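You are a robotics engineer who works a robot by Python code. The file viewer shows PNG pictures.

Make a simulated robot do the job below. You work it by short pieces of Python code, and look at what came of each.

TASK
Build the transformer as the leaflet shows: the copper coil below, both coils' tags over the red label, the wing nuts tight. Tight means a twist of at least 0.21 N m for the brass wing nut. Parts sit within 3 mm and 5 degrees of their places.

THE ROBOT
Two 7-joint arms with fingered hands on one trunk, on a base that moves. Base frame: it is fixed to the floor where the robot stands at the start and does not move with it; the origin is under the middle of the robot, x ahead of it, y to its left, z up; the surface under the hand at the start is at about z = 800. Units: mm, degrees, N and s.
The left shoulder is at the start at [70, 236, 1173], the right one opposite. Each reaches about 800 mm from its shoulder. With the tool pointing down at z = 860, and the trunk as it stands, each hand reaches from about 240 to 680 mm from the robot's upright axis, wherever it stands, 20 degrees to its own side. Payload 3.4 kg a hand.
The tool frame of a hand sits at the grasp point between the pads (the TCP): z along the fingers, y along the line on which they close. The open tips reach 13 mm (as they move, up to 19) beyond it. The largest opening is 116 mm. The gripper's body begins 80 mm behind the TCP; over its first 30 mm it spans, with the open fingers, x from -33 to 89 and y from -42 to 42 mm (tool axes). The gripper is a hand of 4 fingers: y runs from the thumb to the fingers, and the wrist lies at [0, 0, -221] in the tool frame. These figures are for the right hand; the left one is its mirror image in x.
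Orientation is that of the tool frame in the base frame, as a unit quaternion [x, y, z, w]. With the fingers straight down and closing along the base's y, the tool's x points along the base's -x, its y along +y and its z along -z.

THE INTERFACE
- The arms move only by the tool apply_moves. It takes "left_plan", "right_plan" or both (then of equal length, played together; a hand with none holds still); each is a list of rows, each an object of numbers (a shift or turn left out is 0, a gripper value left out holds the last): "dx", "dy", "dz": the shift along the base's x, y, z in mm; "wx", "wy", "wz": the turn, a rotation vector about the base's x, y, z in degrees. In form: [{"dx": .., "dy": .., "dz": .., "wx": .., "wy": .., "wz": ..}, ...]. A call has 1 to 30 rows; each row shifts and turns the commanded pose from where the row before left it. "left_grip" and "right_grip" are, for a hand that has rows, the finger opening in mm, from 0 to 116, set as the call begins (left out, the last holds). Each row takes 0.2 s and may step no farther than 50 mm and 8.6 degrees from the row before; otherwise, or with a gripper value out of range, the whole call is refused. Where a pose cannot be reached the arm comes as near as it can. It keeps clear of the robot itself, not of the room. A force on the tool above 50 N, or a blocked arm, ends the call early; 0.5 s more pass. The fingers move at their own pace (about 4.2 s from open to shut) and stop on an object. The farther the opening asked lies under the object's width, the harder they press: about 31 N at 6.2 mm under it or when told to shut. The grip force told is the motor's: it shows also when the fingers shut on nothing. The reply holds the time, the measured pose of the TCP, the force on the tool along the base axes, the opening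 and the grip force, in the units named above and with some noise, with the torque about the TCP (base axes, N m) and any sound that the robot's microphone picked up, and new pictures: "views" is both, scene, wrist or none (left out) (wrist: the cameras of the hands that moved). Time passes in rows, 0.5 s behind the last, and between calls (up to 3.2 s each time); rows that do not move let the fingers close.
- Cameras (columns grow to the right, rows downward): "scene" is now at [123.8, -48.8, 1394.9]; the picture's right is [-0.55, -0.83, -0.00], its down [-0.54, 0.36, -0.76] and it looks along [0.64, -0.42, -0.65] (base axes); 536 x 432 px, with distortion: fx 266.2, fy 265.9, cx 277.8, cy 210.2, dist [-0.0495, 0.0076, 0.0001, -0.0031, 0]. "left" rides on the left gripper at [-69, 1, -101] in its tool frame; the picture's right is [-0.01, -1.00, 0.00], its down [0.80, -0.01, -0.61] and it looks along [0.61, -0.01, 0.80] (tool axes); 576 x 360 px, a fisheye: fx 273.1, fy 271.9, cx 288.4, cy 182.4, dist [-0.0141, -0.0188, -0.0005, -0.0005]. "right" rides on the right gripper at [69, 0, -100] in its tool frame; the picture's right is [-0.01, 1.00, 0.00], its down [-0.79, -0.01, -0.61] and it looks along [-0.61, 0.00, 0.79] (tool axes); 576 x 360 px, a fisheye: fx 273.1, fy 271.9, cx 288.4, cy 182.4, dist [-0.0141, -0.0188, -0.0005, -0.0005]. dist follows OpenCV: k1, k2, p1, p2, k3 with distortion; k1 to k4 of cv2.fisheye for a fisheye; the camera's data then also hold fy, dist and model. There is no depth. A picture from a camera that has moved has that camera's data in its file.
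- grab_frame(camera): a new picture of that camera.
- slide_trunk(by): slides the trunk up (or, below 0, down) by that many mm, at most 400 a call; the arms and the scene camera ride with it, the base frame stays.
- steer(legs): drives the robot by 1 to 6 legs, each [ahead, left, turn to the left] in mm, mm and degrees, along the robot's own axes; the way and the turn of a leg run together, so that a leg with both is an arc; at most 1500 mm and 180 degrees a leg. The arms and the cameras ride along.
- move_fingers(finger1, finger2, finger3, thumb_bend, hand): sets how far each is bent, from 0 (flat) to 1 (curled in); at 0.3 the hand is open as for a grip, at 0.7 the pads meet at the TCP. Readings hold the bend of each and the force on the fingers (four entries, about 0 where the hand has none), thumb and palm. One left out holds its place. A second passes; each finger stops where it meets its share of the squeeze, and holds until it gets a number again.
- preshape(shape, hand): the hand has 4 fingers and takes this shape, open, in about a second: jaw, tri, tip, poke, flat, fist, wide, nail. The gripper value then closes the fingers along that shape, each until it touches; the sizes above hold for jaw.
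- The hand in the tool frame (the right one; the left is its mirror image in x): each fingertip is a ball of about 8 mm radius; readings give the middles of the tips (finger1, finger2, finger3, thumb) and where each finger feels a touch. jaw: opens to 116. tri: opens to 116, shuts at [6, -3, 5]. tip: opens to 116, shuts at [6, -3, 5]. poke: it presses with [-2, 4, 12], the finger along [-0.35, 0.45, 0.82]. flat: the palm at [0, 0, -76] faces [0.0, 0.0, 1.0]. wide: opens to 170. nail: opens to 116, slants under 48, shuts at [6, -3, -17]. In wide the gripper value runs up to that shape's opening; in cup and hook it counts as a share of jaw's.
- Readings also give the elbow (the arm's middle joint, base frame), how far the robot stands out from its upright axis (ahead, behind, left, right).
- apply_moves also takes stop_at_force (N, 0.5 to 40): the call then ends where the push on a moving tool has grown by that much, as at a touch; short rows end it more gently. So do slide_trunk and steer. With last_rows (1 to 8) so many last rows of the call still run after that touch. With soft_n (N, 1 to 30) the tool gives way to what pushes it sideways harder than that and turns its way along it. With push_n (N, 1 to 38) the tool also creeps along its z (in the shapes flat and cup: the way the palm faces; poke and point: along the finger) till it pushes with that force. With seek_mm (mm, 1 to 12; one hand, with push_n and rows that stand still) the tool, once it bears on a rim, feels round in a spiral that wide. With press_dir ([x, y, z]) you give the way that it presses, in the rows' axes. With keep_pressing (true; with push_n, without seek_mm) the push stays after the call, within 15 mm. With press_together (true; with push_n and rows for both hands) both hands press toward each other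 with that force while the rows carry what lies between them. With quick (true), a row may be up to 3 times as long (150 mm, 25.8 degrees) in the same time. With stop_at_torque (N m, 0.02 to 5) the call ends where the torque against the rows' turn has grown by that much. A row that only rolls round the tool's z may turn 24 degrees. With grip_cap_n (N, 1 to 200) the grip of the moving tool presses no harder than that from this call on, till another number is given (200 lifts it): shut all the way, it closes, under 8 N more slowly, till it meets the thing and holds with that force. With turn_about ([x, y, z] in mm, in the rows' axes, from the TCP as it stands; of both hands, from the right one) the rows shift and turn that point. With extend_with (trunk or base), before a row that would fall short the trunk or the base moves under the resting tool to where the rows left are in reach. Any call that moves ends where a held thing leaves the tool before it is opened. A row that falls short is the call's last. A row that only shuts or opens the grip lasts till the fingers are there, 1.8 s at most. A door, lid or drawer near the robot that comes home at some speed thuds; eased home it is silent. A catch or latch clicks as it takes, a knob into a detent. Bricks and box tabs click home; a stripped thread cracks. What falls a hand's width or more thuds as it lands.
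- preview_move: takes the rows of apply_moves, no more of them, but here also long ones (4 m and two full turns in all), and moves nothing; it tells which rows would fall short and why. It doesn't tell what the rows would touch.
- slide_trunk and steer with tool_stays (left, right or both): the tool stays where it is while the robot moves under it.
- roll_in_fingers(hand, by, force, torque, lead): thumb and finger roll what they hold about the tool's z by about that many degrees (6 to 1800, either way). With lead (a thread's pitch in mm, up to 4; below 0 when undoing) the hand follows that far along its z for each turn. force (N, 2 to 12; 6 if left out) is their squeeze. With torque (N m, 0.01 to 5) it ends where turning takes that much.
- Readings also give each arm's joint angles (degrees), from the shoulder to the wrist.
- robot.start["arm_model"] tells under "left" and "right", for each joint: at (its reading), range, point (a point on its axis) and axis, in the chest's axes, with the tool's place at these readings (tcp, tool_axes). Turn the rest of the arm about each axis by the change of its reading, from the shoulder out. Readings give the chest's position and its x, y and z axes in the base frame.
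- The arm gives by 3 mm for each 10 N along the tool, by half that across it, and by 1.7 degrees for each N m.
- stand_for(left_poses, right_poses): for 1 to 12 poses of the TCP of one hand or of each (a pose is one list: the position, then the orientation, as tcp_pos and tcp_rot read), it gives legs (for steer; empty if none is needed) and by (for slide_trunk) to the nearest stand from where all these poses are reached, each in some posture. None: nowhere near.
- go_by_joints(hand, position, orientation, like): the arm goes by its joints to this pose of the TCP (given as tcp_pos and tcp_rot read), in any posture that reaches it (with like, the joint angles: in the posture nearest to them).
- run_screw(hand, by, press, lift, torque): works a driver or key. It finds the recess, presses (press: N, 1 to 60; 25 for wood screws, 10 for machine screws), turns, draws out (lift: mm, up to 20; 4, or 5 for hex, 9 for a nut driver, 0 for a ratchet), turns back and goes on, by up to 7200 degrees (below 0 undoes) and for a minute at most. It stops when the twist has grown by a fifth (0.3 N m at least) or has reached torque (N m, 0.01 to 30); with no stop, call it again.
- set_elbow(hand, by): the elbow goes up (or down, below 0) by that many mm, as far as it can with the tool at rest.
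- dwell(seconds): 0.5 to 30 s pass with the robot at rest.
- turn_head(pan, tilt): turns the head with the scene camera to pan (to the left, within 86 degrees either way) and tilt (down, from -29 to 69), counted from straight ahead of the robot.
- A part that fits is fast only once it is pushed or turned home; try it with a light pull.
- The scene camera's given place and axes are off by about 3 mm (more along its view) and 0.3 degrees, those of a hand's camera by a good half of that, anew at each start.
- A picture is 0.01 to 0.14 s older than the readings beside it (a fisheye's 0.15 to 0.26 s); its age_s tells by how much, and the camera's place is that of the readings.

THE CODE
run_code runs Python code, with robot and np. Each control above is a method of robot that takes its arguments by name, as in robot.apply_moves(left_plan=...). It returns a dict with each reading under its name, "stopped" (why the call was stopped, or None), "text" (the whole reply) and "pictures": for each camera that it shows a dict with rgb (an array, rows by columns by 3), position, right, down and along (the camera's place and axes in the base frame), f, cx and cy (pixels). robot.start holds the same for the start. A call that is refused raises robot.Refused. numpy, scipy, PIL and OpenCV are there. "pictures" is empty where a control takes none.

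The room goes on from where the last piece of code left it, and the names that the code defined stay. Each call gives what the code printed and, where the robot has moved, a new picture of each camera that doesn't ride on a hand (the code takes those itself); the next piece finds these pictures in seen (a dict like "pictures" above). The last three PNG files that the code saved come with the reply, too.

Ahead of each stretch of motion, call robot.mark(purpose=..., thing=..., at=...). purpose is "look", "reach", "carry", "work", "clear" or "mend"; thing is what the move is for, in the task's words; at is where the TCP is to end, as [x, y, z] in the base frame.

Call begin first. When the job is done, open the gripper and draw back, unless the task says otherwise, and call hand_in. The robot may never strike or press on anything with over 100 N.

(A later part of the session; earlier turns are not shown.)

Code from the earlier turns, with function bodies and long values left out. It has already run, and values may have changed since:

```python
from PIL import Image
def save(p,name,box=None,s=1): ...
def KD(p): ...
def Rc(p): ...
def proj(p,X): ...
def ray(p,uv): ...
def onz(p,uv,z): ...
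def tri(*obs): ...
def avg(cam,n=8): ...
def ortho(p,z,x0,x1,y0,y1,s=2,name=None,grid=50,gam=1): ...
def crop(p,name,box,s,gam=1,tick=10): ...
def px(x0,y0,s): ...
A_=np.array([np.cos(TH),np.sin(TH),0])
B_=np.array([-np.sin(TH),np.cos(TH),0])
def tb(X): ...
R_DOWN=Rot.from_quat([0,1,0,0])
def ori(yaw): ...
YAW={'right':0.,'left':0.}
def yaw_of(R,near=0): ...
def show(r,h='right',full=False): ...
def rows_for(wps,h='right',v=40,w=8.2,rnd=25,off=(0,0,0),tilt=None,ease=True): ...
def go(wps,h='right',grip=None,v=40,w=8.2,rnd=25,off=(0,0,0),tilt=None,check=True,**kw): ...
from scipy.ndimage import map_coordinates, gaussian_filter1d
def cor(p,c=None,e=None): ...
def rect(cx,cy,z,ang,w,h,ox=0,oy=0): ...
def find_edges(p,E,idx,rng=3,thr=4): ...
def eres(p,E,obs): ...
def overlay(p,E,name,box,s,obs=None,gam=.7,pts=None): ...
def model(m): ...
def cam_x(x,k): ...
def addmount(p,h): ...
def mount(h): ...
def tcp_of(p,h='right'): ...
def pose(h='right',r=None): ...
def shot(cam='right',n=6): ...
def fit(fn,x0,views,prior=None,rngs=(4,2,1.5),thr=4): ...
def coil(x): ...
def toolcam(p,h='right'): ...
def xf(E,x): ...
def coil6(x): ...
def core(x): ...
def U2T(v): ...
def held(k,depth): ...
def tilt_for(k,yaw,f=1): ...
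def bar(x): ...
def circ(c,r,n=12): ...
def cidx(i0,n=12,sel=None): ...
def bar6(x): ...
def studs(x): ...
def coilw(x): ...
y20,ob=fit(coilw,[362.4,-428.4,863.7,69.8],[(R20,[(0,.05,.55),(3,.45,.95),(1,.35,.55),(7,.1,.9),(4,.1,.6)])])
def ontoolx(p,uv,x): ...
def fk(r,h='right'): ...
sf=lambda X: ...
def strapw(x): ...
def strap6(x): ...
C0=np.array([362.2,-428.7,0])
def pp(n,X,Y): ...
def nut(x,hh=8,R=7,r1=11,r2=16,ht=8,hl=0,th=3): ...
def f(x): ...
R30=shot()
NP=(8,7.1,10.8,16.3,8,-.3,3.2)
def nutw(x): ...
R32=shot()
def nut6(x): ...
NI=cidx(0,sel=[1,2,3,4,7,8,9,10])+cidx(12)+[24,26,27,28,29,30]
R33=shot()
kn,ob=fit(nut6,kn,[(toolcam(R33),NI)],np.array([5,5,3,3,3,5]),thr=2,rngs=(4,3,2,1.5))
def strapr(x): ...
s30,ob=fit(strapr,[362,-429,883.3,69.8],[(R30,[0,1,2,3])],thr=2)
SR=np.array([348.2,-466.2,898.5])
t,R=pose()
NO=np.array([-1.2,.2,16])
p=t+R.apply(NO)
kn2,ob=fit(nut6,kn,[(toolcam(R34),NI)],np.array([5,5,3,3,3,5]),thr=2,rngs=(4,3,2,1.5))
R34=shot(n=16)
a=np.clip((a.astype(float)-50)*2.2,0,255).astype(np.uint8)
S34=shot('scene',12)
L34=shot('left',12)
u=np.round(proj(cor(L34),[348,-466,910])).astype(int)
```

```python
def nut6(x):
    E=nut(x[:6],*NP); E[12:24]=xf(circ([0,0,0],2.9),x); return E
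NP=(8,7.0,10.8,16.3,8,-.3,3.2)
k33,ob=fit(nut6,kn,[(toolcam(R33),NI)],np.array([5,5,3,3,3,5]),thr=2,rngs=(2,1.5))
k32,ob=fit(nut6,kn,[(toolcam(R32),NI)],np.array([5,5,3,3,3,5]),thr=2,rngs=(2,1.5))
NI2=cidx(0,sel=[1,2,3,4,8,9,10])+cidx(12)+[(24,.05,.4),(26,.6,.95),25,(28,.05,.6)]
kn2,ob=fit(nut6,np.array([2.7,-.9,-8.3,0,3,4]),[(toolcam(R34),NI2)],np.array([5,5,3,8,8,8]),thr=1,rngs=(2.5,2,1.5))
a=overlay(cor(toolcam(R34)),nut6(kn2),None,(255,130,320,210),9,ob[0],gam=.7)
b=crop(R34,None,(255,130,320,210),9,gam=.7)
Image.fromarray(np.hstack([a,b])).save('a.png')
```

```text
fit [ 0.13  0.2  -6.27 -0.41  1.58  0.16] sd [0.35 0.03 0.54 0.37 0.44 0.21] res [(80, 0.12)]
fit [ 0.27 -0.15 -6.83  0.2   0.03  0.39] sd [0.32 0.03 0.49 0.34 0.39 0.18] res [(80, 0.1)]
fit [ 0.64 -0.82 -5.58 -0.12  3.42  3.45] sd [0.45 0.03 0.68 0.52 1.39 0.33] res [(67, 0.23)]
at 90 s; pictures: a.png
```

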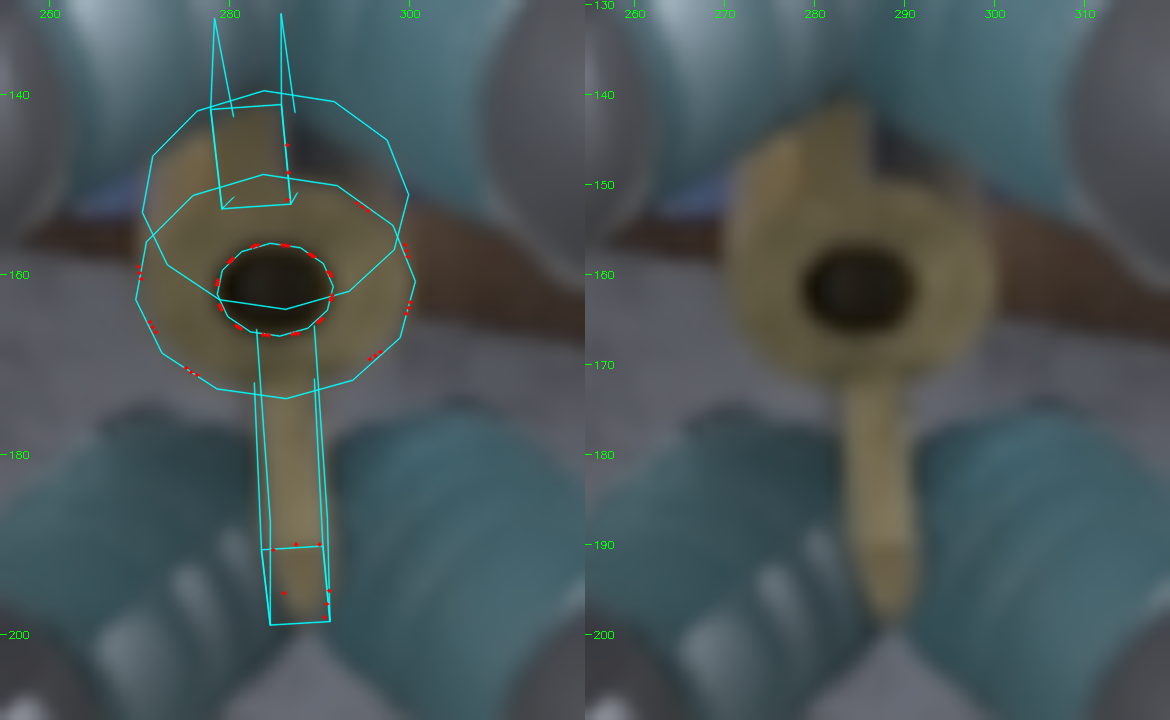

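```python
s34,ob=fit(strapr,[362.6,-429.5,883.3,69.9],[(R34,[(0,.35,.72),(2,.28,.65)])],np.array([3,3,3,3]),thr=2)
y34,ob=fit(coilw,y20,[(R34,[0,2,(1,.02,.14),(1,.86,.98),(3,.02,.14),(3,.86,.98)])],np.array([5,5,3,3]))
print('strap',tb(s34[:3]-C0),'end',tb(onz(cor(R34),(266.5,153.3),s34[2])-C0),'coil',tb(y34[:3]-C0))
t,R=tcp_of(R34);NO=np.array([-1.8,-.8,16]);print('nut',tb(t+R.apply(NO)-C0))
```

```text
fit [ 362.82 -429.58  882.19   70.41] sd [1.01 2.83 0.29 0.17] res [(24, 0.1)]
fit [ 362.64 -428.69  863.5    69.87] sd [0.04 0.05 0.16 0.09] res [(43, 0.09)]
strap [  0.88  -0.61 882.19] end [-11.69 -54.7  882.19] coil [  0.41   0.16 863.5 ]
nut [ -0.46 -41.12 903.98]
at 90 s; pictures: none, as the robot has not moved
```

```python
d=A_*1.0+B_*.6
r=robot.apply_moves(right_plan=[dict(dx=d[0],dy=d[1],dz=-1.5),dict(dz=-1.5)]+[dict(dz=-.8)]*9,stop_at_force=1.5);show(r)
R35=shot(n=10)
kn3,ob=fit(nut6,kn2,[(toolcam(R35),NI2)],np.array([5,5,3,8,8,8]),thr=1,rngs=(3,2,1.5))
a=overlay(cor(toolcam(R35)),nut6(kn3),None,(255,125,320,210),9,ob[0],gam=.7)
b=crop(R35,None,(255,125,320,210),9,gam=.7)
Image.fromarray(np.hstack([a,b])).save('a.png')
y35,ob=fit(coilw,y20,[(R35,[0,2,(1,.02,.14),(1,.86,.98),(3,.02,.14),(3,.86,.98)])],np.array([5,5,3,3]))
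t,R=tcp_of(R35);print('tcp rel coil',tb(t-y35[:3]),'nut',tb(t+R.apply(NO)-y35[:3]))
```

```text
t 92.4 stop None pos [ 350.76 -463.94  909.05] yaw 250.1 z [0.0067, -0.0031, -1.0] F [1.0, -0.8, -0.6] T [0.02, 0.02, 0.01] w 0.4 g 11.2
  tips [[19.7, 4.8, 2.9], [-19.5, 6.4, 5.0], [-18.5, -5.9, 4.1], [20.4, -4.6, 2.7]] ff [0.1, 11.6, 11.4, 0.0, 11.9, 0.0] bend [0.72, 0.7, 0.71, 0.73] q [26.0, 106.6, -43.3, 115.0, -83.2, 68.8, -145.8]
   {'right_touch': [None, [-18.8, 1.7, 5.2], [-17.5, -1.0, 4.8], [16.5, -1.4, 2.9]], "right joints allow a turn about the tool's z of": [320.0, -20.0]}
fit [ 0.35 -0.56 -5.75 -0.03 -3.34  2.02] sd [0.37 0.04 0.54 0.55 2.23 0.31] res [(66, 0.33)]
fit [ 363.72 -427.85  862.47   69.74] sd [0.04 0.05 0.15 0.09] res [(43, 0.1)]
tcp rel coil [  0.3  -38.35  46.61] nut [ -0.37 -40.16  30.6 ]
at 92 s; pictures: scene, a.png
```

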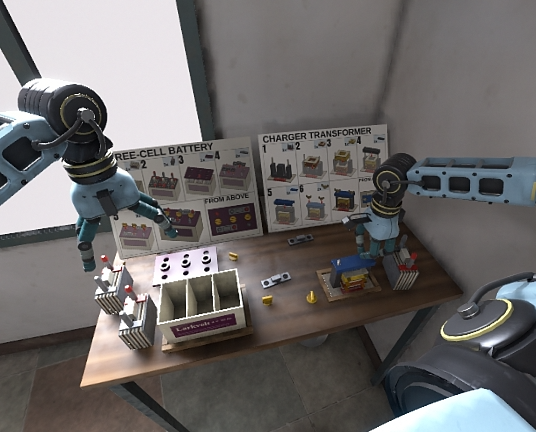

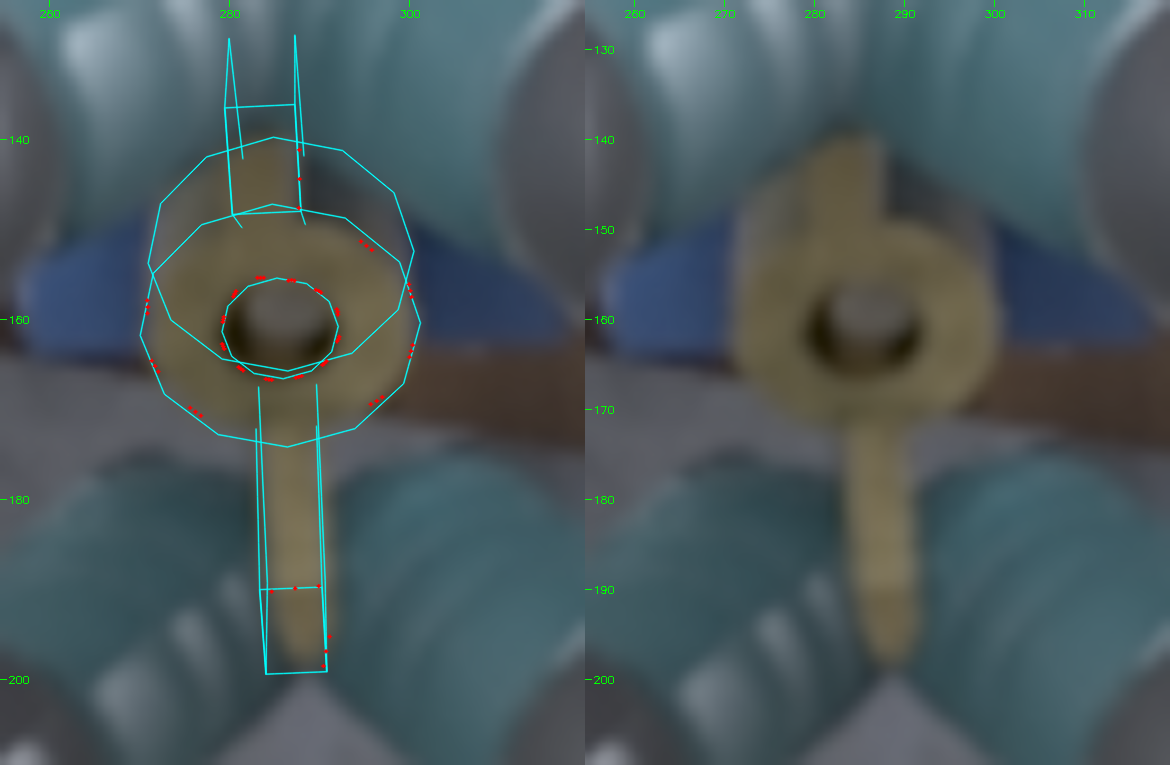

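```python
def look(name='a.png',box=(225,100,350,220),s=8):
    p=shot(n=8);crop(p,name,box,s,gam=.7);return p
r=robot.apply_moves(right_plan=[dict(dz=-.8)]*10,stop_at_force=2);show(r)
R36=look()
```

```text
t 94.0 stop stopped in row 6 (right hand): the force on the tool changed by as much as was asked; the commanded pose now lies on the row's line, as far along as the tool got pos [ 350.22 -466.1   905.36] yaw 250.1 z [0.0069, -0.0045, -1.0] F [1.5, 0.1, 0.5] T [-0.07, 0.01, 0.02] w 0.4 g 11.2
  tips [[19.4, 5.4, 3.0], [-19.5, 6.4, 5.0], [-18.5, -5.9, 4.1], [20.4, -4.6, 2.7]] ff [0.1, 12.8, 10.9, 0.0, 0.0, 0.0] bend [0.72, 0.7, 0.71, 0.72] q [25.7, 106.3, -43.5, 114.9, -83.7, 68.3, -145.6]
   {'right_touch': [None, [-17.6, 2.4, 5.9], [-17.6, -1.5, 3.7], None], "right joints allow a turn about the tool's z of": [320.0, -20.0], 'stopped in row 6 (right hand)': "the force on the tool changed by as much as was asked; the commanded pose now lies on the row's line, as far along as the tool got"}
at 94 s; pictures: scene, a.png
```

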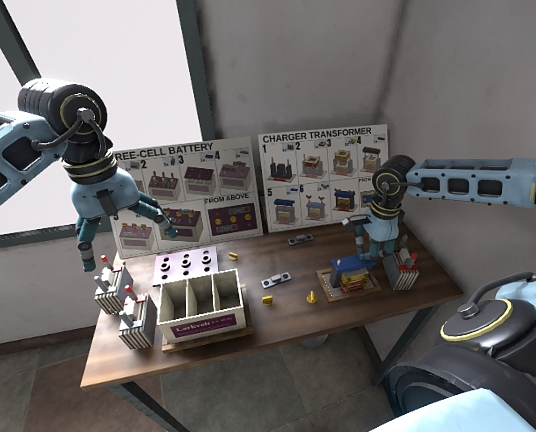

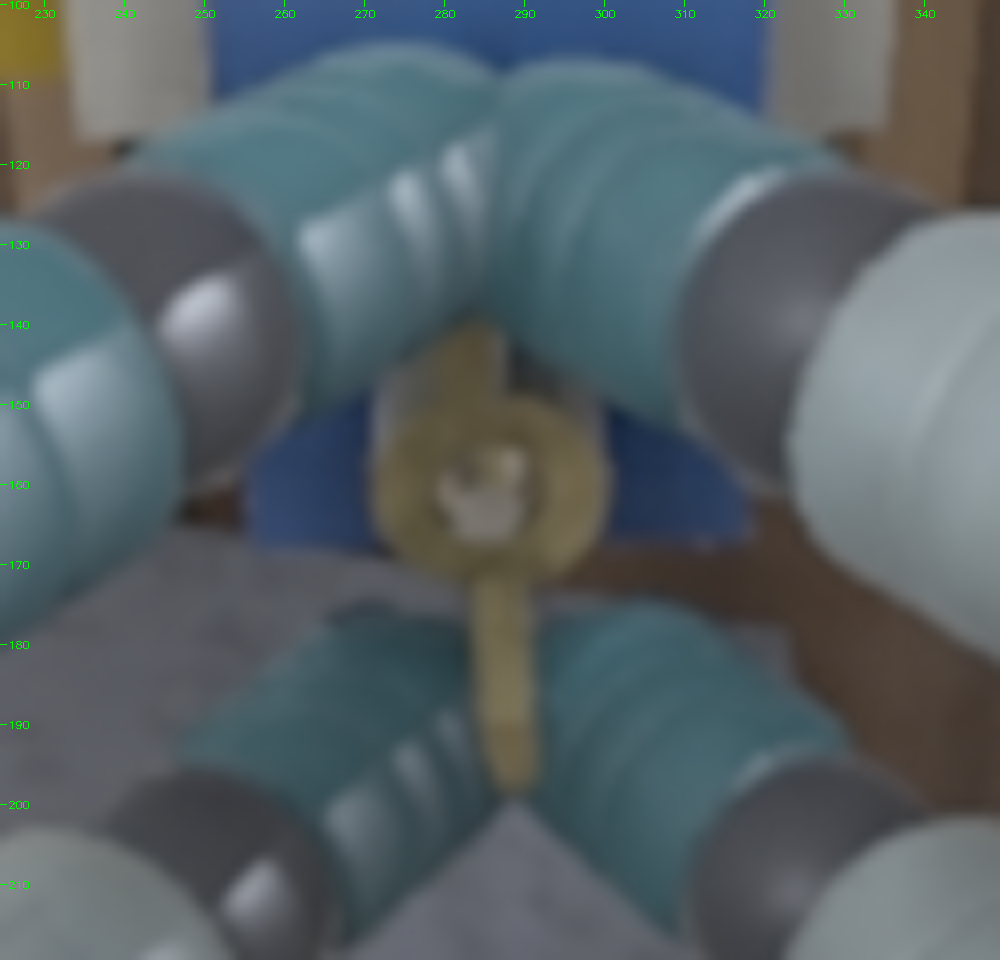

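```python
robot.mark(purpose='work',thing='brass wing nut',at=[349,-466,900])
t,R=pose();ta=R.apply([-1.6,-.5,8]).tolist()
try:
    r=robot.apply_moves(right_plan=[dict(wz=-15)]*18,turn_about=ta,push_n=2,stop_at_torque=.15)
except robot.Refused as e:
    print('refused',e)
    r=robot.apply_moves(right_plan=[dict(wz=-8.5)]*30,turn_about=ta,push_n=2,stop_at_torque=.15)
YAW['right']=0;show(r);print(r['text'][-600:])
R37=look(box=(205,70,370,230),s=6)
```

```text
t 98.3 stop None pos [ 348.47 -465.23  904.25] yaw -19.9 z [0.0034, 0.0086, -1.0] F [-1.7, 1.5, 0.3] T [0.0, -0.03, 0.03] w 0.4 g 16.3
  tips [[18.9, 4.3, 2.9], [-19.5, 6.4, 5.0], [-18.5, -5.9, 4.1], [20.0, -6.3, 2.5]] ff [0.0, 17.0, 15.3, 0.1, 0.1, 0.1] bend [0.72, 0.7, 0.71, 0.72] q [14.9, 110.7, -36.7, 114.6, -78.6, 63.1, 122.5]
   {'right_touch': [None, [-18.1, 2.0, 5.9], [-18.1, -1.4, 4.2], None], "right joints allow a turn about the tool's z of": [50.0, -290.0]}

right_fingertips: [[18.9, 4.3, 2.9], [-19.5, 6.4, 5.0], [-18.5, -5.9, 4.1], [20.0, -6.3, 2.5]]
right_touch: [-, [-18.1, 2.0, 5.9], [-18.1, -1.4, 4.2], -]
right_joint angles: [14.9, 110.7, -36.7, 114.6, -78.6, 63.1, 122.5]
right_elbow: [70.1, -498.3, 1253.6]
right joints allow a turn about the tool's z of: [50.0, -290.0]
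trunk travel left (down, up): [-681.0, 259.0]
robot x, y, heading: [-1.1, -2.2, -0.2]
stands out: [611.0, 263.0, 303.0, 564.0]
chest position: [3.1, -1.6, 1174.9]
chest axes: [[1.0, 0.0001, -0.0022], [-0.0001, 1.0, 0.0015], [0.0022, -0.0015, 1.0]]
head pan, tilt: [-33.4, 40.0]
at 98 s; pictures: scene, a.png
```

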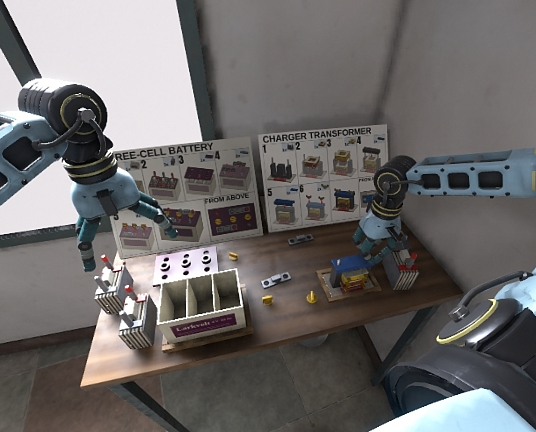

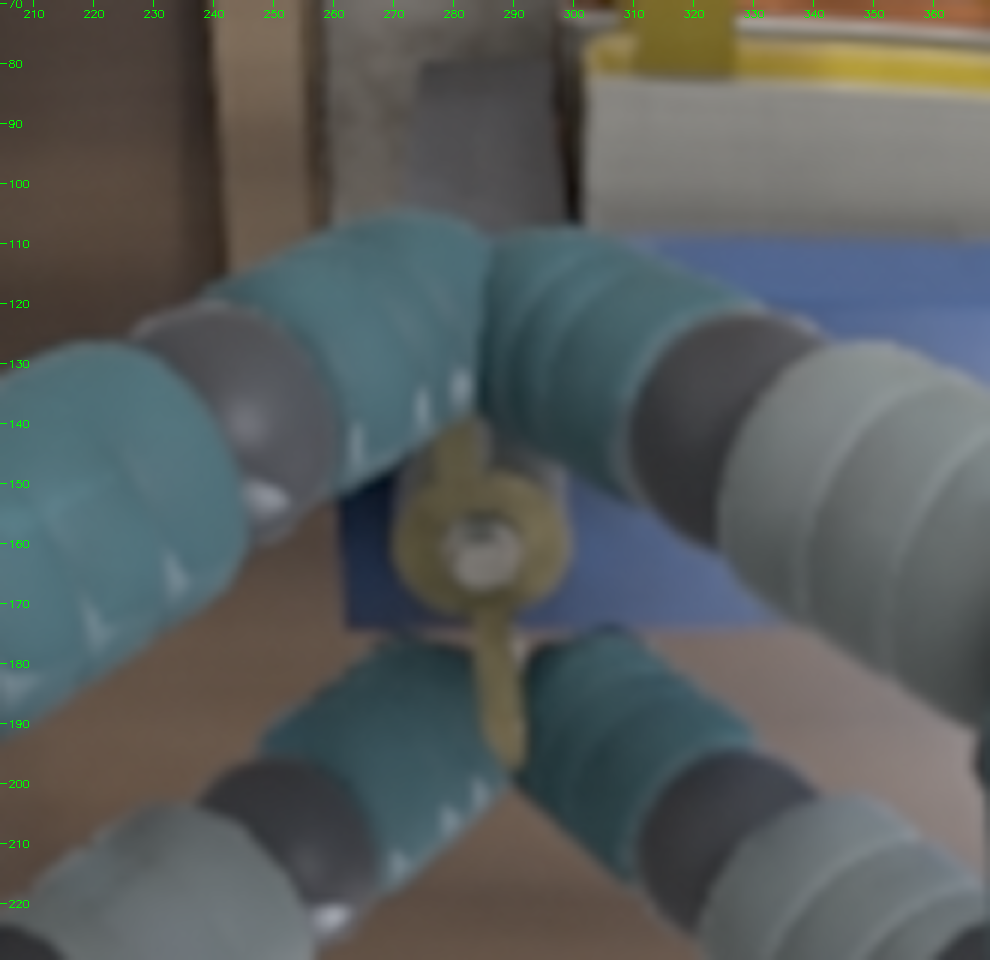

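```python
def back(d=(0,0,0),ang=180,h='right',op=24):
    n=int(np.ceil(abs(ang)/23.5));d=np.array(d,float)
    rows=[{},dict(dx=d[0],dy=d[1],dz=d[2])]+[dict(wz=ang/n)]*n
    y=YAW[h];r=robot.apply_moves(**{h+'_plan':rows,h+'_grip':op});YAW[h]=y+ang;show(r,h);return r
t,R=pose();d=R.apply([-1.6,-.9,0]);print(t+d)
r=back(d,184)
R38=look(box=(205,70,370,230),s=6)
```

```text
[ 349.67 -466.63  904.26]
t 101.5 stop None pos [ 350.38 -466.55  904.6 ] yaw 164.2 z [-0.0016, -0.0081, -1.0] F [0.1, 0.6, -0.6] T [-0.02, 0.0, -0.02] w 24.7 g 0.0
  tips [[19.1, 20.6, 4.1], [-18.9, 20.0, 4.9], [-19.2, -20.1, 5.2], [18.5, -19.7, 4.7]] ff [0.0, 0.1, 0.0, 0.0, 0.0, 0.0] bend [0.62, 0.61, 0.62, 0.61] q [20.7, 107.4, -39.8, 114.3, -82.4, 67.2, -60.2]
   {"right joints allow a turn about the tool's z of": [260.0, -110.0]}
at 102 s; pictures: scene, a.png
```

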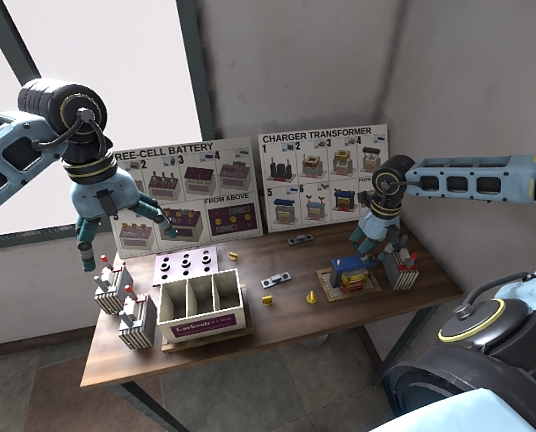

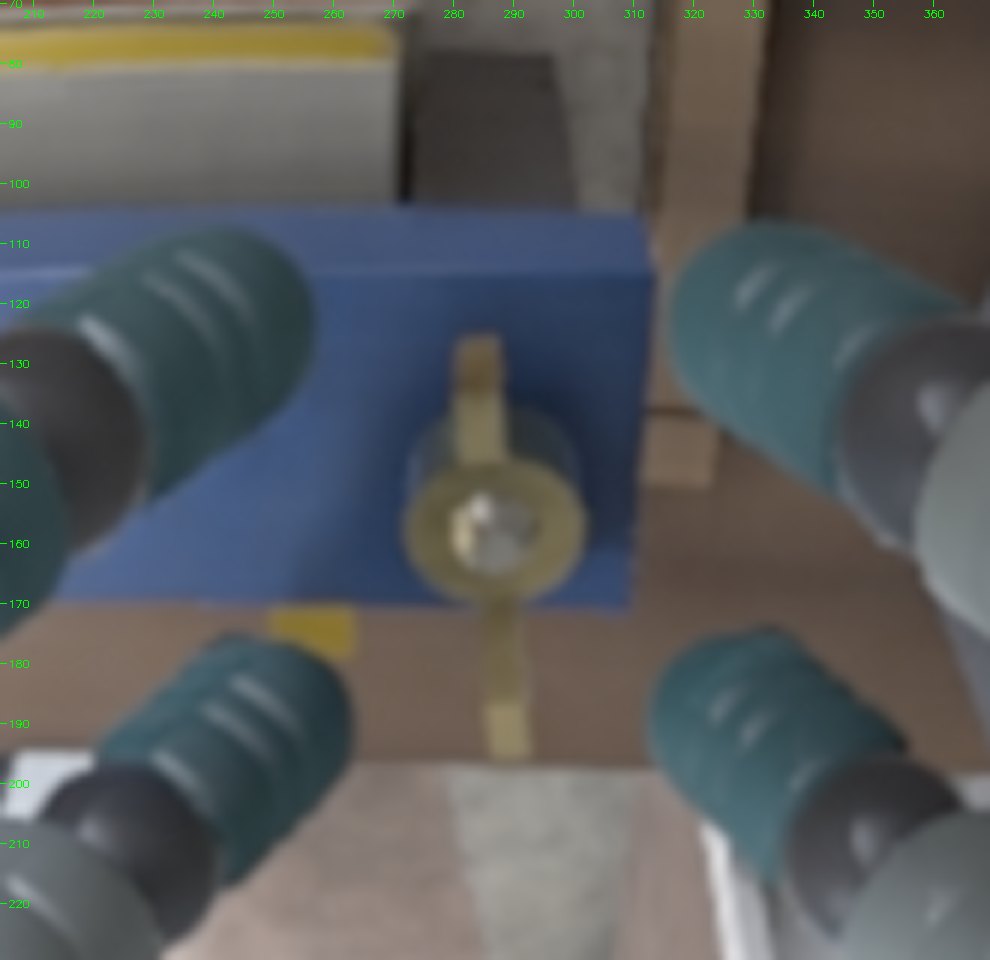

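```python
def fitnut(p,k0=None,h='right'):
    k0=np.array([0,0,-8,0,0,0.]) if k0 is None else np.array(k0,float)
    k,ob=fit(nut6,k0,[(toolcam(p,h),NI)],np.array([5,5,3,.3,.3,8]),thr=1.5,rngs=(4,3,2,1.5));return k
def stroke(ang=180,d=(0,0,0),lead=1.25,h='right',tq=.12,step=22.5,w0=0):
    n=int(np.ceil(ang/step));d=np.array(d,float)
    rows=[dict(dx=d[0],dy=d[1],dz=d[2],wz=w0),{},{},{}]+[dict(wz=-ang/n,dz=-lead*ang/360/n)]*n
    y=YAW[h];r=robot.apply_moves(**{h+'_plan':rows,h+'_grip':0},stop_at_torque=tq);YAW[h]=y-ang/2;show(r,h);return r
k38=fitnut(R38,[-.5,0,-8,0,0,2])
r=stroke(180,w0=k38[5])
R39=look('b.png',box=(205,70,370,230),s=6)
if not r['stopped']:
    r=back((0,0,0),182)
    R40=look(box=(205,70,370,230),s=6);k40=fitnut(R40)
```

```text
fit [-2.08  0.15 -3.73 -0.18  0.09  3.36] sd [0.3  0.04 0.5  0.31 0.27 0.19] res [(76, 0.49)]
t 104.6 stop None pos [ 349.03 -465.82  904.09] yaw -12.3 z [-0.001, 0.0091, -1.0] F [0.0, 0.3, -0.2] T [0.0, 0.0, 0.04] w 0.1 g 11.2
  tips [[18.9, 5.9, 4.2], [-19.1, 6.7, 4.9], [-18.9, -4.6, 4.4], [18.6, -5.7, 3.6]] ff [12.0, 15.1, 13.3, 0.1, 12.4, 0.0] bend [0.71, 0.7, 0.71, 0.7] q [14.0, 110.5, -36.0, 114.0, -78.5, 63.3, 114.6]
   {'right_touch': [[16.2, 1.2, 4.2], [-17.0, 1.7, 4.7], [-16.0, -1.7, 4.4], [15.9, -1.5, 3.4]], "right joints allow a turn about the tool's z of": [60.0, -280.0]}
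t 108.0 stop None pos [ 350.23 -467.8   903.56] yaw 169.4 z [-0.0003, -0.0028, -1.0] F [-0.6, -0.2, -1.0] T [-0.01, 0.01, 0.02] w 24.4 g 0.0
  tips [[18.9, 19.9, 4.4], [-19.0, 20.1, 5.1], [-19.4, -19.9, 5.2], [18.1, -20.4, 3.6]] ff [0.1, 0.0, 0.0, 0.0, 0.0, 0.0] bend [0.62, 0.62, 0.62, 0.61] q [20.4, 107.7, -39.9, 114.2, -81.7, 66.7, -65.9]
   {"right joints allow a turn about the tool's z of": [240.0, -100.0]}
fit [-2.69 -0.15 -2.92  0.02 -0.52  0.58] sd [0.32 0.03 0.49 0.25 0.39 0.17] res [(80, 0.31)]
at 108 s; pictures: scene, b.png, a.png
```

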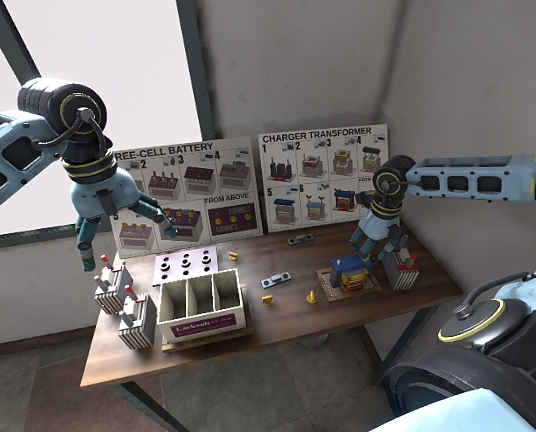

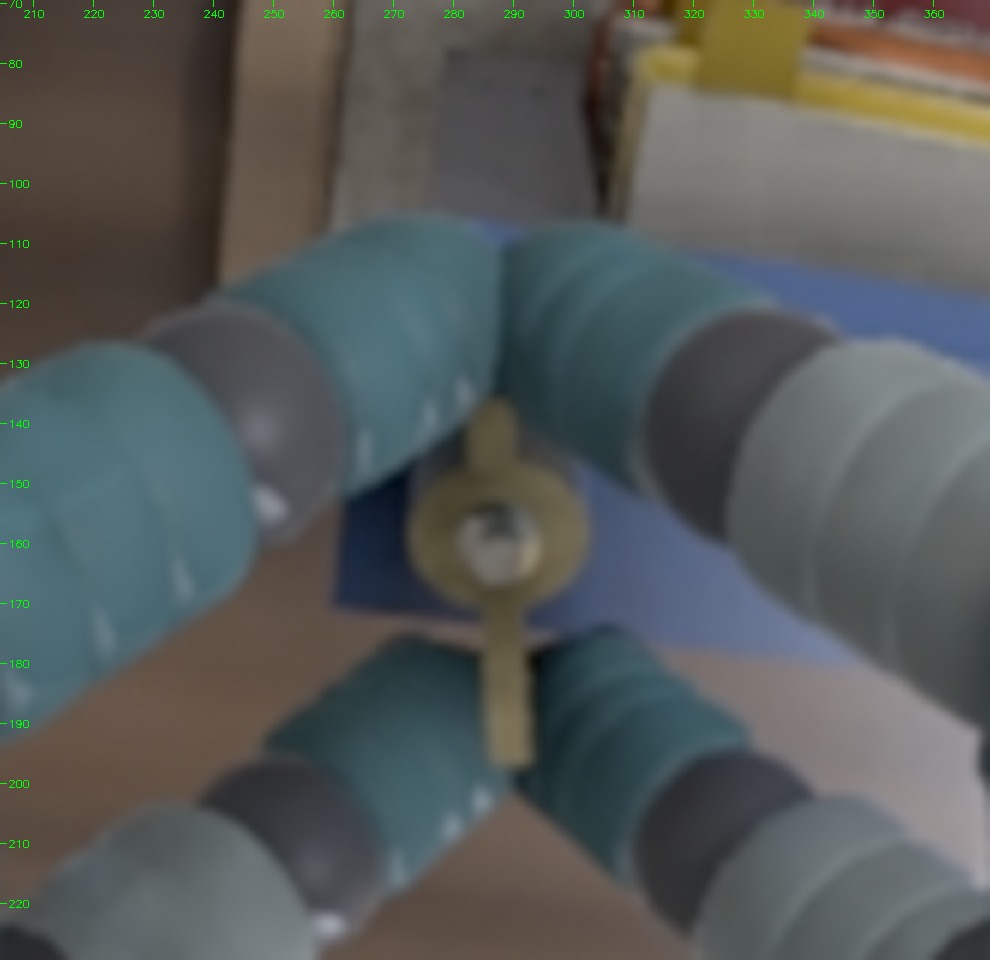

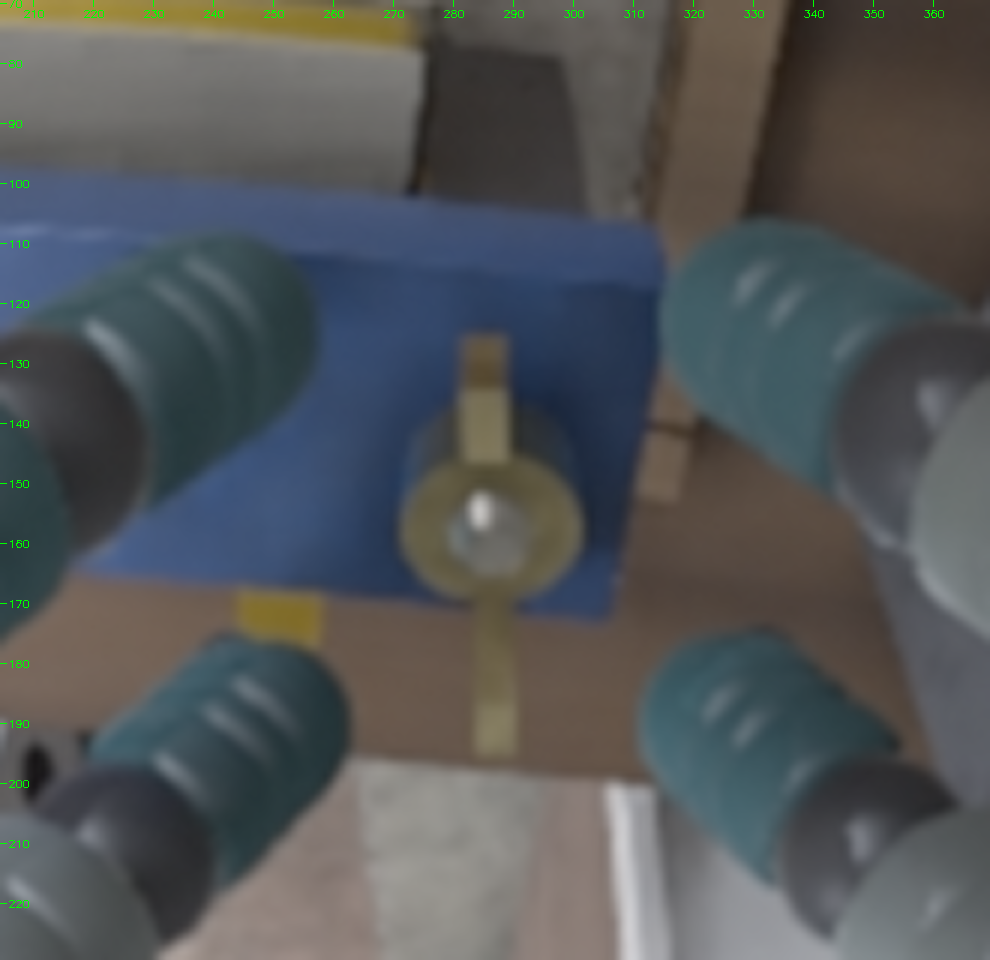

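```python
NI3=cidx(0,sel=[1,2,3,4,7,8,9,10])+[24,26,27,28,29,30]
def fitnut(p,k0=None,h='right'):
    k0=np.array([-.5,0,-7,0,0,0.]) if k0 is None else np.array(k0,float)
    k,ob=fit(nut6,k0,[(toolcam(p,h),NI3)],np.array([5,5,3,.1,.1,8]),thr=1.5,rngs=(4,3,2,1.5))
    res=np.median(abs(eres(cor(toolcam(p,h)),nut6(k),ob[0])));return k,(res<.4 and len(ob[0])>=34)
for p in (R32,R33,R38): fitnut(p)
k,ok=fitnut(R40)
SH=[]
def run(n,k,lead=1.1):
    for i in range(n):
        r=stroke(180,w0=k[5],lead=lead)
        if r['stopped']: SH.append(shot(n=8));return k,'stopped'
        r=back((0,0,0),180);p=shot(n=8);SH.append(p);k,ok=fitnut(p)
        if not ok or abs(k[5])>8 or abs(k[1])>1.5 or abs(k[0]+1)>2: return k,'check'
    return k,'more'
def sheet(ps,box=(245,115,330,205),s=5):
    ims=[crop(p,None,box,s,gam=.7) for p in ps]
    while len(ims)%3: ims.append(ims[0]*0)
    Image.fromarray(np.vstack([np.hstack(ims[i:i+3]) for i in range(0,len(ims),3)])).save('a.png')
k,why=run(4,k);print(why);sheet([R38,R40]+SH)
```

```text
fit [ 0.45 -0.14 -7.27  0.02  0.    0.4 ] sd [0.23 0.03 0.37 0.1  0.1  0.17] res [(44, 0.09)]
fit [ 1.21  0.24 -7.98 -0.01  0.06  0.16] sd [0.34 0.03 0.52 0.1  0.12 0.2 ] res [(44, 0.19)]
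fit [-0.91  0.15 -5.92 -0.02  0.02  3.46] sd [0.32 0.04 0.55 0.1  0.1  0.18] res [(44, 0.2)]
fit [-1.63 -0.15 -5.24  0.01 -0.01  0.67] sd [0.27 0.03 0.46 0.1  0.1  0.16] res [(43, 0.1)]
t 111.0 stop None pos [ 348.99 -466.21  902.35] yaw -9.7 z [-0.0005, 0.0084, -1.0] F [-0.9, 2.0, -0.1] T [0.02, -0.02, 0.01] w 0.0 g 16.4
  tips [[19.7, 3.9, 4.3], [-19.3, 7.0, 3.7], [-19.0, -4.9, 4.2], [19.4, -5.9, 4.4]] ff [14.6, 16.4, 13.8, 0.1, 15.3, 0.0] bend [0.71, 0.71, 0.71, 0.72] q [15.3, 109.6, -36.9, 113.9, -79.3, 63.9, 112.2]
   {'right_touch': [[16.1, 0.8, 4.1], [-16.3, 2.6, 3.8], [-16.9, -1.4, 4.0], [15.4, -2.6, 4.6]], "right joints allow a turn about the tool's z of": [60.0, -280.0]}
t 114.5 stop None pos [ 347.92 -466.41  901.26] yaw 169.9 z [-0.0012, -0.0087, -1.0] F [1.0, -0.4, 1.1] T [0.0, 0.01, 0.0] w 26.5 g 0.1
  tips [[18.5, 19.3, 3.7], [-19.2, 19.7, 4.5], [-19.6, -20.1, 4.4], [17.9, -19.8, 4.5]] ff [0.0, 0.0, 0.1, 0.0, 0.0, 0.1] bend [0.62, 0.62, 0.62, 0.61] q [20.8, 107.5, -40.3, 114.6, -82.7, 66.7, -65.9]
   {"right joints allow a turn about the tool's z of": [240.0, -100.0]}
fit [-1.26 -0.03 -5.94 -0.05  0.01  3.96] sd [0.23 0.03 0.35 0.11 0.1  0.19] res [(44, 0.13)]
t 117.4 stop None pos [ 351.12 -468.47  901.21] yaw -5.9 z [0.0023, 0.0045, -1.0] F [3.6, 0.1, -0.2] T [0.01, -0.11, 0.02] w 5.3 g 15.3
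  tips [[19.1, 1.8, 1.7], [-19.3, 7.3, 5.4], [-19.1, -2.0, 2.1], [19.0, -11.1, 2.8]] ff [10.2, 0.0, 0.0, 0.0, 14.3, 0.0] bend [0.73, 0.7, 0.73, 0.66] q [15.6, 109.5, -37.1, 114.2, -79.9, 63.9, 108.8]
   {'right_touch': [[16.8, -3.1, 1.8], None, None, [17.0, -6.9, 2.8]], "right joints allow a turn about the tool's z of": [90.0, -280.0]}
t 121.5 stop None pos [ 347.56 -467.97  901.98] yaw 174.1 z [-0.0015, -0.0007, -1.0] F [-0.5, -0.4, -0.3] T [-0.03, 0.01, 0.03] w 24.2 g 0.1
  tips [[20.0, 19.1, 5.8], [-18.7, 19.7, 4.5], [-18.7, -19.9, 3.9], [19.3, -19.5, 5.0]] ff [0.1, 0.0, 0.1, 0.0, 0.0, 0.0] bend [0.62, 0.62, 0.62, 0.62] q [20.9, 107.4, -40.5, 114.3, -82.2, 66.6, -70.5]
   {"right joints allow a turn about the tool's z of": [240.0, -100.0]}
fit [-0.63  0.42 -6.04  0.02  0.04  5.97] sd [0.35 0.04 0.54 0.1  0.11 0.43] res [(35, 0.19)]
t 124.8 stop None pos [ 347.24 -467.25  900.11] yaw -0.1 z [-0.0056, 0.009, -0.9999] F [-4.9, 0.8, -0.6] T [-0.02, 0.07, 0.03] w 1.5 g 15.9
  tips [[19.4, 2.2, 2.7], [-19.3, 10.5, 4.4], [-19.3, -1.9, 1.7], [20.4, -7.7, 4.0]] ff [0.0, 13.8, 9.8, 0.1, 0.1, 0.1] bend [0.73, 0.69, 0.73, 0.69] q [14.8, 109.4, -36.5, 113.8, -79.4, 64.1, 102.8]
   {'right_touch': [None, [-17.0, 6.1, 4.0], [-16.1, 2.5, 2.4], None], "right joints allow a turn about the tool's z of": [70.0, -270.0]}
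t 128.8 stop None pos [ 349.27 -466.86  902.02] yaw 180.4 z [-0.0033, -0.0081, -1.0] F [-0.9, -0.1, 1.0] T [-0.03, 0.0, -0.01] w 24.5 g 0.0
  tips [[19.2, 19.8, 3.6], [-19.1, 21.4, 4.9], [-18.5, -19.9, 5.1], [18.7, -20.7, 5.1]] ff [0.0, 0.1, 0.0, 0.1, 0.0, 0.0] bend [0.62, 0.61, 0.62, 0.62] q [20.4, 107.4, -40.0, 114.5, -82.7, 66.7, -76.2]
   {"right joints allow a turn about the tool's z of": [250.0, -90.0]}
fit [-0.87  0.37 -5.55 -0.02  0.02  3.37] sd [0.3  0.04 0.47 0.1  0.1  0.38] res [(34, 0.11)]
t 131.7 stop stopped in row 12 (right hand): the held thing left the tool; the commanded pose is now the measured one pos [ 348.94 -468.8   900.78] yaw 25.2 z [-0.0064, 0.0066, -1.0] F [-0.7, 0.4, 0.0] T [0.02, 0.02, 0.01] w 0.1 g 2.8
  tips [[19.3, 3.0, 4.4], [-19.4, 7.2, 4.9], [-19.7, -4.2, 3.6], [18.5, -7.0, 5.2]] ff [0.0, 0.0, 0.1, 0.0, 0.0, 0.0] bend [0.72, 0.7, 0.72, 0.7] q [14.9, 109.3, -36.4, 113.7, -79.6, 64.4, 77.5]
   {"right joints allow a turn about the tool's z of": [120.0, -250.0], 'stopped in row 12 (right hand)': 'the held thing left the tool; the commanded pose is now the measured one'}
stopped
at 132 s; pictures: scene, a.png
```

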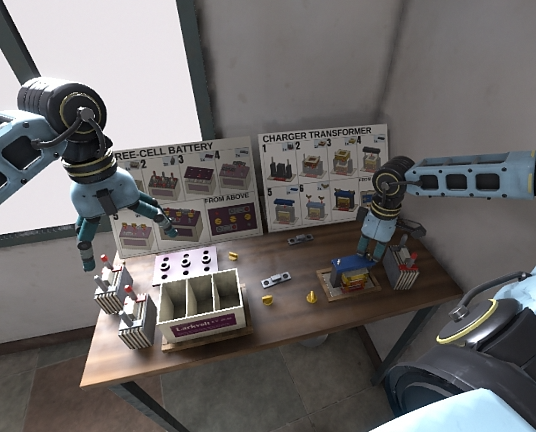

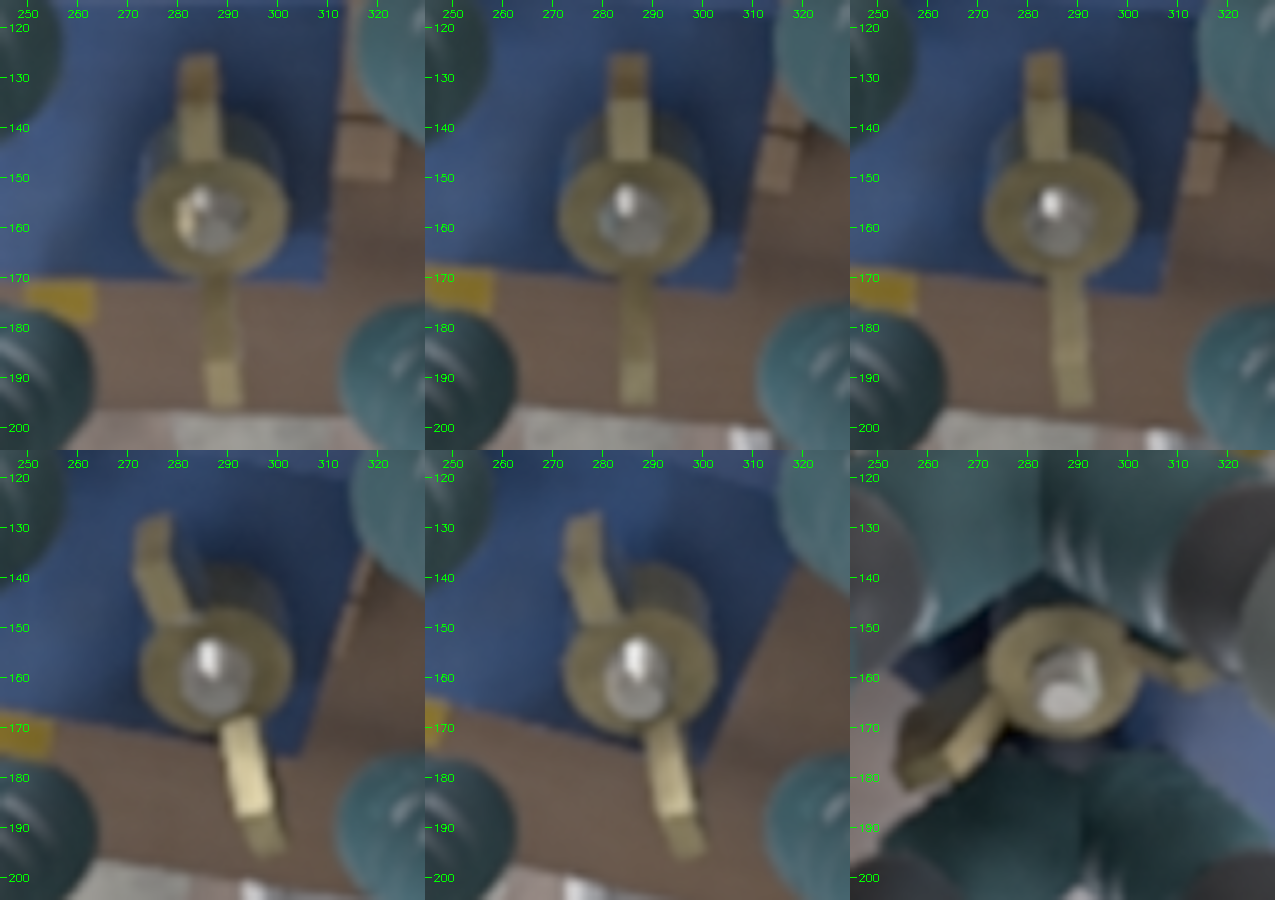

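```python
def nutangle(p,c,h='right'):
    q=cor(toolcam(p,h));im=np.asarray(p['rgb'],float);Y=(im[...,0]+im[...,1])/2-im[...,2]-abs(im[...,0]-1.1*im[...,1])*2
    Y=np.clip(Y/(im.sum(2)/3+5),-.1,.25);sc_=[]
    an=np.arange(-90,90,1.)
    for a in an:
        u=np.array([np.cos(np.radians(a)),np.sin(np.radians(a)),0]);v=np.array([-u[1],u[0],0])
        Pn=np.array([c+s*u*r_+[0,0,z]+v*w for s in(1,-1) for w in(-1,0,1) for r_,z in[(9,4),(10.8,8),(12,8),(13.5,8),(15,8),(15,5),(15,2)]])
        uv=proj(q,Pn);sc_.append(map_coordinates(Y,[uv[:,1],uv[:,0]],order=1).mean())
    return an[np.argmax(gaussian_filter1d(sc_,2,mode='wrap'))]
print([nutangle(p,np.array([-.3,.3,-6.5])) for p in [R38,R40]+SH])
al=nutangle(SH[-1],np.array([-.3,.4,-6.5]))
def fitnut2(p,k0,h='right',zs=1.):
    k,ob=fit(nut6,np.array(k0,float),[(toolcam(p,h),cidx(0,sel=[1,2,3,4,7,8,9,10])+list(range(24,32)))],np.array([5,5,zs,.1,.1,8]),thr=1.5,rngs=(3,2,1.5));return k,ob
k,ob=fitnut2(SH[-1],[-.3,.4,-6.5,0,0,al])
t,R=pose();NC=t+R.apply(U2T(k[:3]));wing=yaw_of(R,25)+k[5]+180;print(NC,wing)
robot.mark(purpose='mend',thing='brass wing nut',at=(np.array([NC[0],NC[1],900])-ori(wing-25).apply([19,0,0])).tolist())
p=t+R.apply([19,0,0]);YAW['right']=25
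r=go([(p[0],p[1],917,25.2),(NC[0],NC[1],918,wing-25)],off=(19,0,0),v=12,rnd=5,grip=13)
R41=shot(n=8)
t,R=pose();e=R_DOWN.apply(R.inv().apply(NC-t));print(e)
k,ob=fitnut2(R41,[*e,0,0,25])
overlay(cor(toolcam(R41)),nut6(k)[:32],'a.png',(215,50,360,190),7,ob[0]);
```

```text
[np.float64(3.0), np.float64(1.0), np.float64(4.0), np.float64(18.0), np.float64(17.0), np.float64(-66.0)]
fit [ -1.32   0.28  -4.68  -0.    -0.   -67.07] sd [0.2  0.04 0.31 0.1  0.1  0.3 ] res [(50, 0.17)]
[ 347.6  -469.07  896.08] 138.15764977371765
t 134.9 stop None pos [ 339.52 -449.69  917.06] yaw 113.0 z [-0.003, 0.0036, -1.0] F [-0.1, -0.3, -0.8] T [-0.03, 0.0, -0.01] w 14.2 g 0.1
  tips [[19.5, 14.7, 2.9], [-19.0, 14.7, 5.0], [-18.3, -15.7, 4.4], [19.5, -13.7, 3.8]] ff [0.0, 0.0, 0.0, 0.1, 0.1, 0.0] bend [0.65, 0.65, 0.66, 0.65] q [21.0, 111.2, -39.2, 118.9, -79.6, 66.4, -7.2]
   {"right joints allow a turn about the tool's z of": [200.0, -160.0]}
[-21.1    0.1  -20.91]
fit [-20.12  -1.09 -21.39  -0.     0.01  25.6 ] sd [0.19 0.04 0.44 0.1  0.1  0.21] res [(48, 0.15)]
at 135 s; pictures: scene, a.png
```

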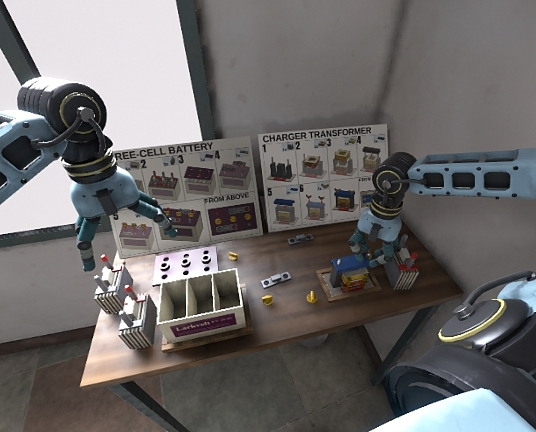

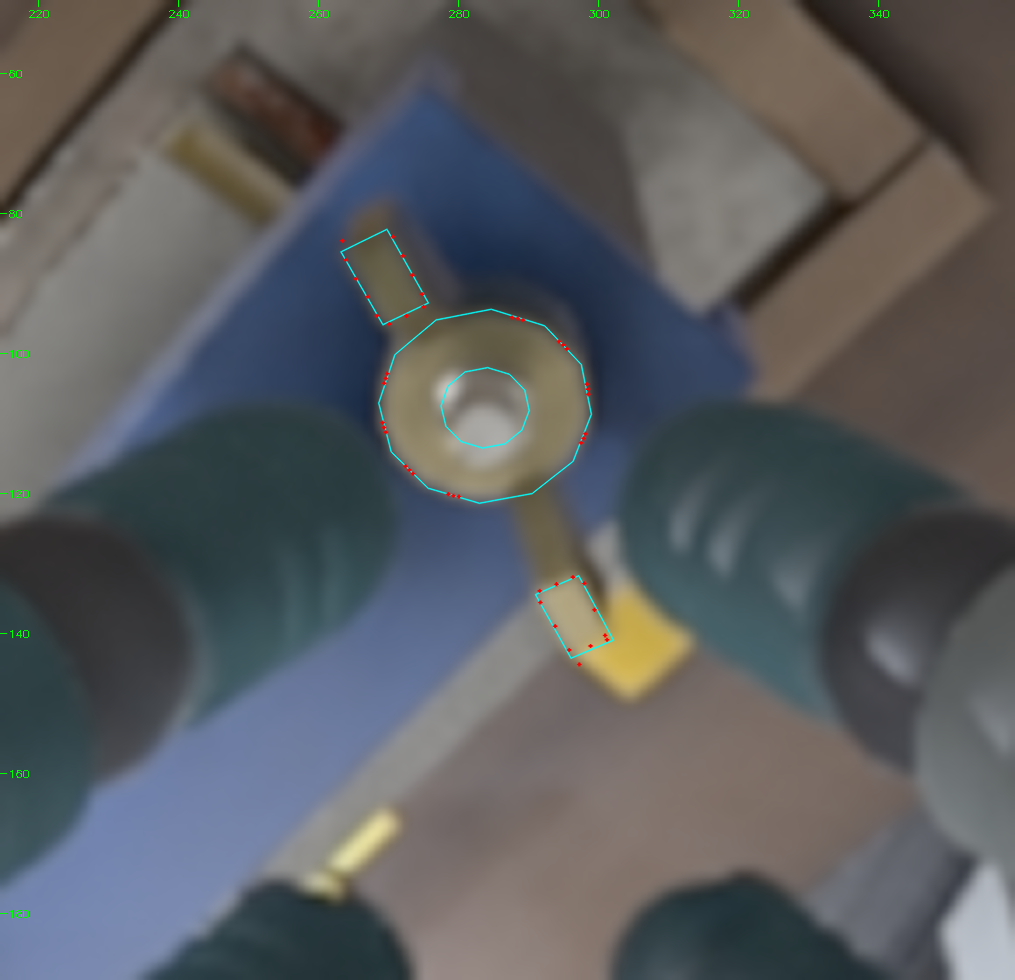

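```python
FO=np.array([19.3,.2,0])
def fork(nc,ztcp,ang,h='right',step=20,tq=.15,lead=1.):
    t,R=pose(h);ta=R.apply(FO);d=np.array([nc[0],nc[1],ztcp])-(t+ta)
    e=-(R*ori(yaw_of(R)).inv()).as_rotvec(degrees=True)*0
    rows=[dict(dx=d[0],dy=d[1],dz=d[2]*.35),dict(dz=d[2]*.45),dict(dz=d[2]*.2)]
    y=YAW[h]
    for st in (step,8.5):
        n=int(np.ceil(ang/st))
        try:
            r=robot.apply_moves(**{h+'_plan':rows+[dict(wz=-ang/n)]*n},turn_about=ta.tolist(),stop_at_torque=tq);break
        except robot.Refused as ex: print('refused',ex)
    YAW[h]=y-ang/2;show(r,h);return r
t,R=pose();NC=t+R.apply([19.7,-1.1,22.5]);print(NC)
robot.mark(purpose='work',thing='brass wing nut',at=(np.array([NC[0],NC[1],902])-ori(-57).apply(FO)).tolist())
r=fork(NC,902,170)
R42=look(box=(215,60,360,200),s=7)
```

```text
[ 348.15 -467.32  894.5 ]
refused row 4 steps farther than a row can; nothing moved
t 140.2 stop None pos [ 359.03 -484.31  902.56] yaw -57.0 z [-0.0014, 0.0012, -1.0] F [-0.4, 1.4, -0.5] T [0.0, -0.03, 0.03] w 14.6 g 0.1
  tips [[19.3, 14.9, 5.3], [-19.0, 14.7, 5.0], [-18.3, -15.7, 4.4], [19.5, -13.7, 3.8]] ff [2.4, 0.0, 0.0, 0.0, 0.4, 0.0] bend [0.66, 0.65, 0.66, 0.65] q [14.8, 107.0, -35.1, 109.4, -80.0, 66.5, 157.0]
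   {'right_touch': [[12.6, 10.9, 5.2], None, None, [24.6, -9.8, 3.7]], "right joints allow a turn about the tool's z of": [40.0, -330.0]}
at 140 s; pictures: scene, a.png
```

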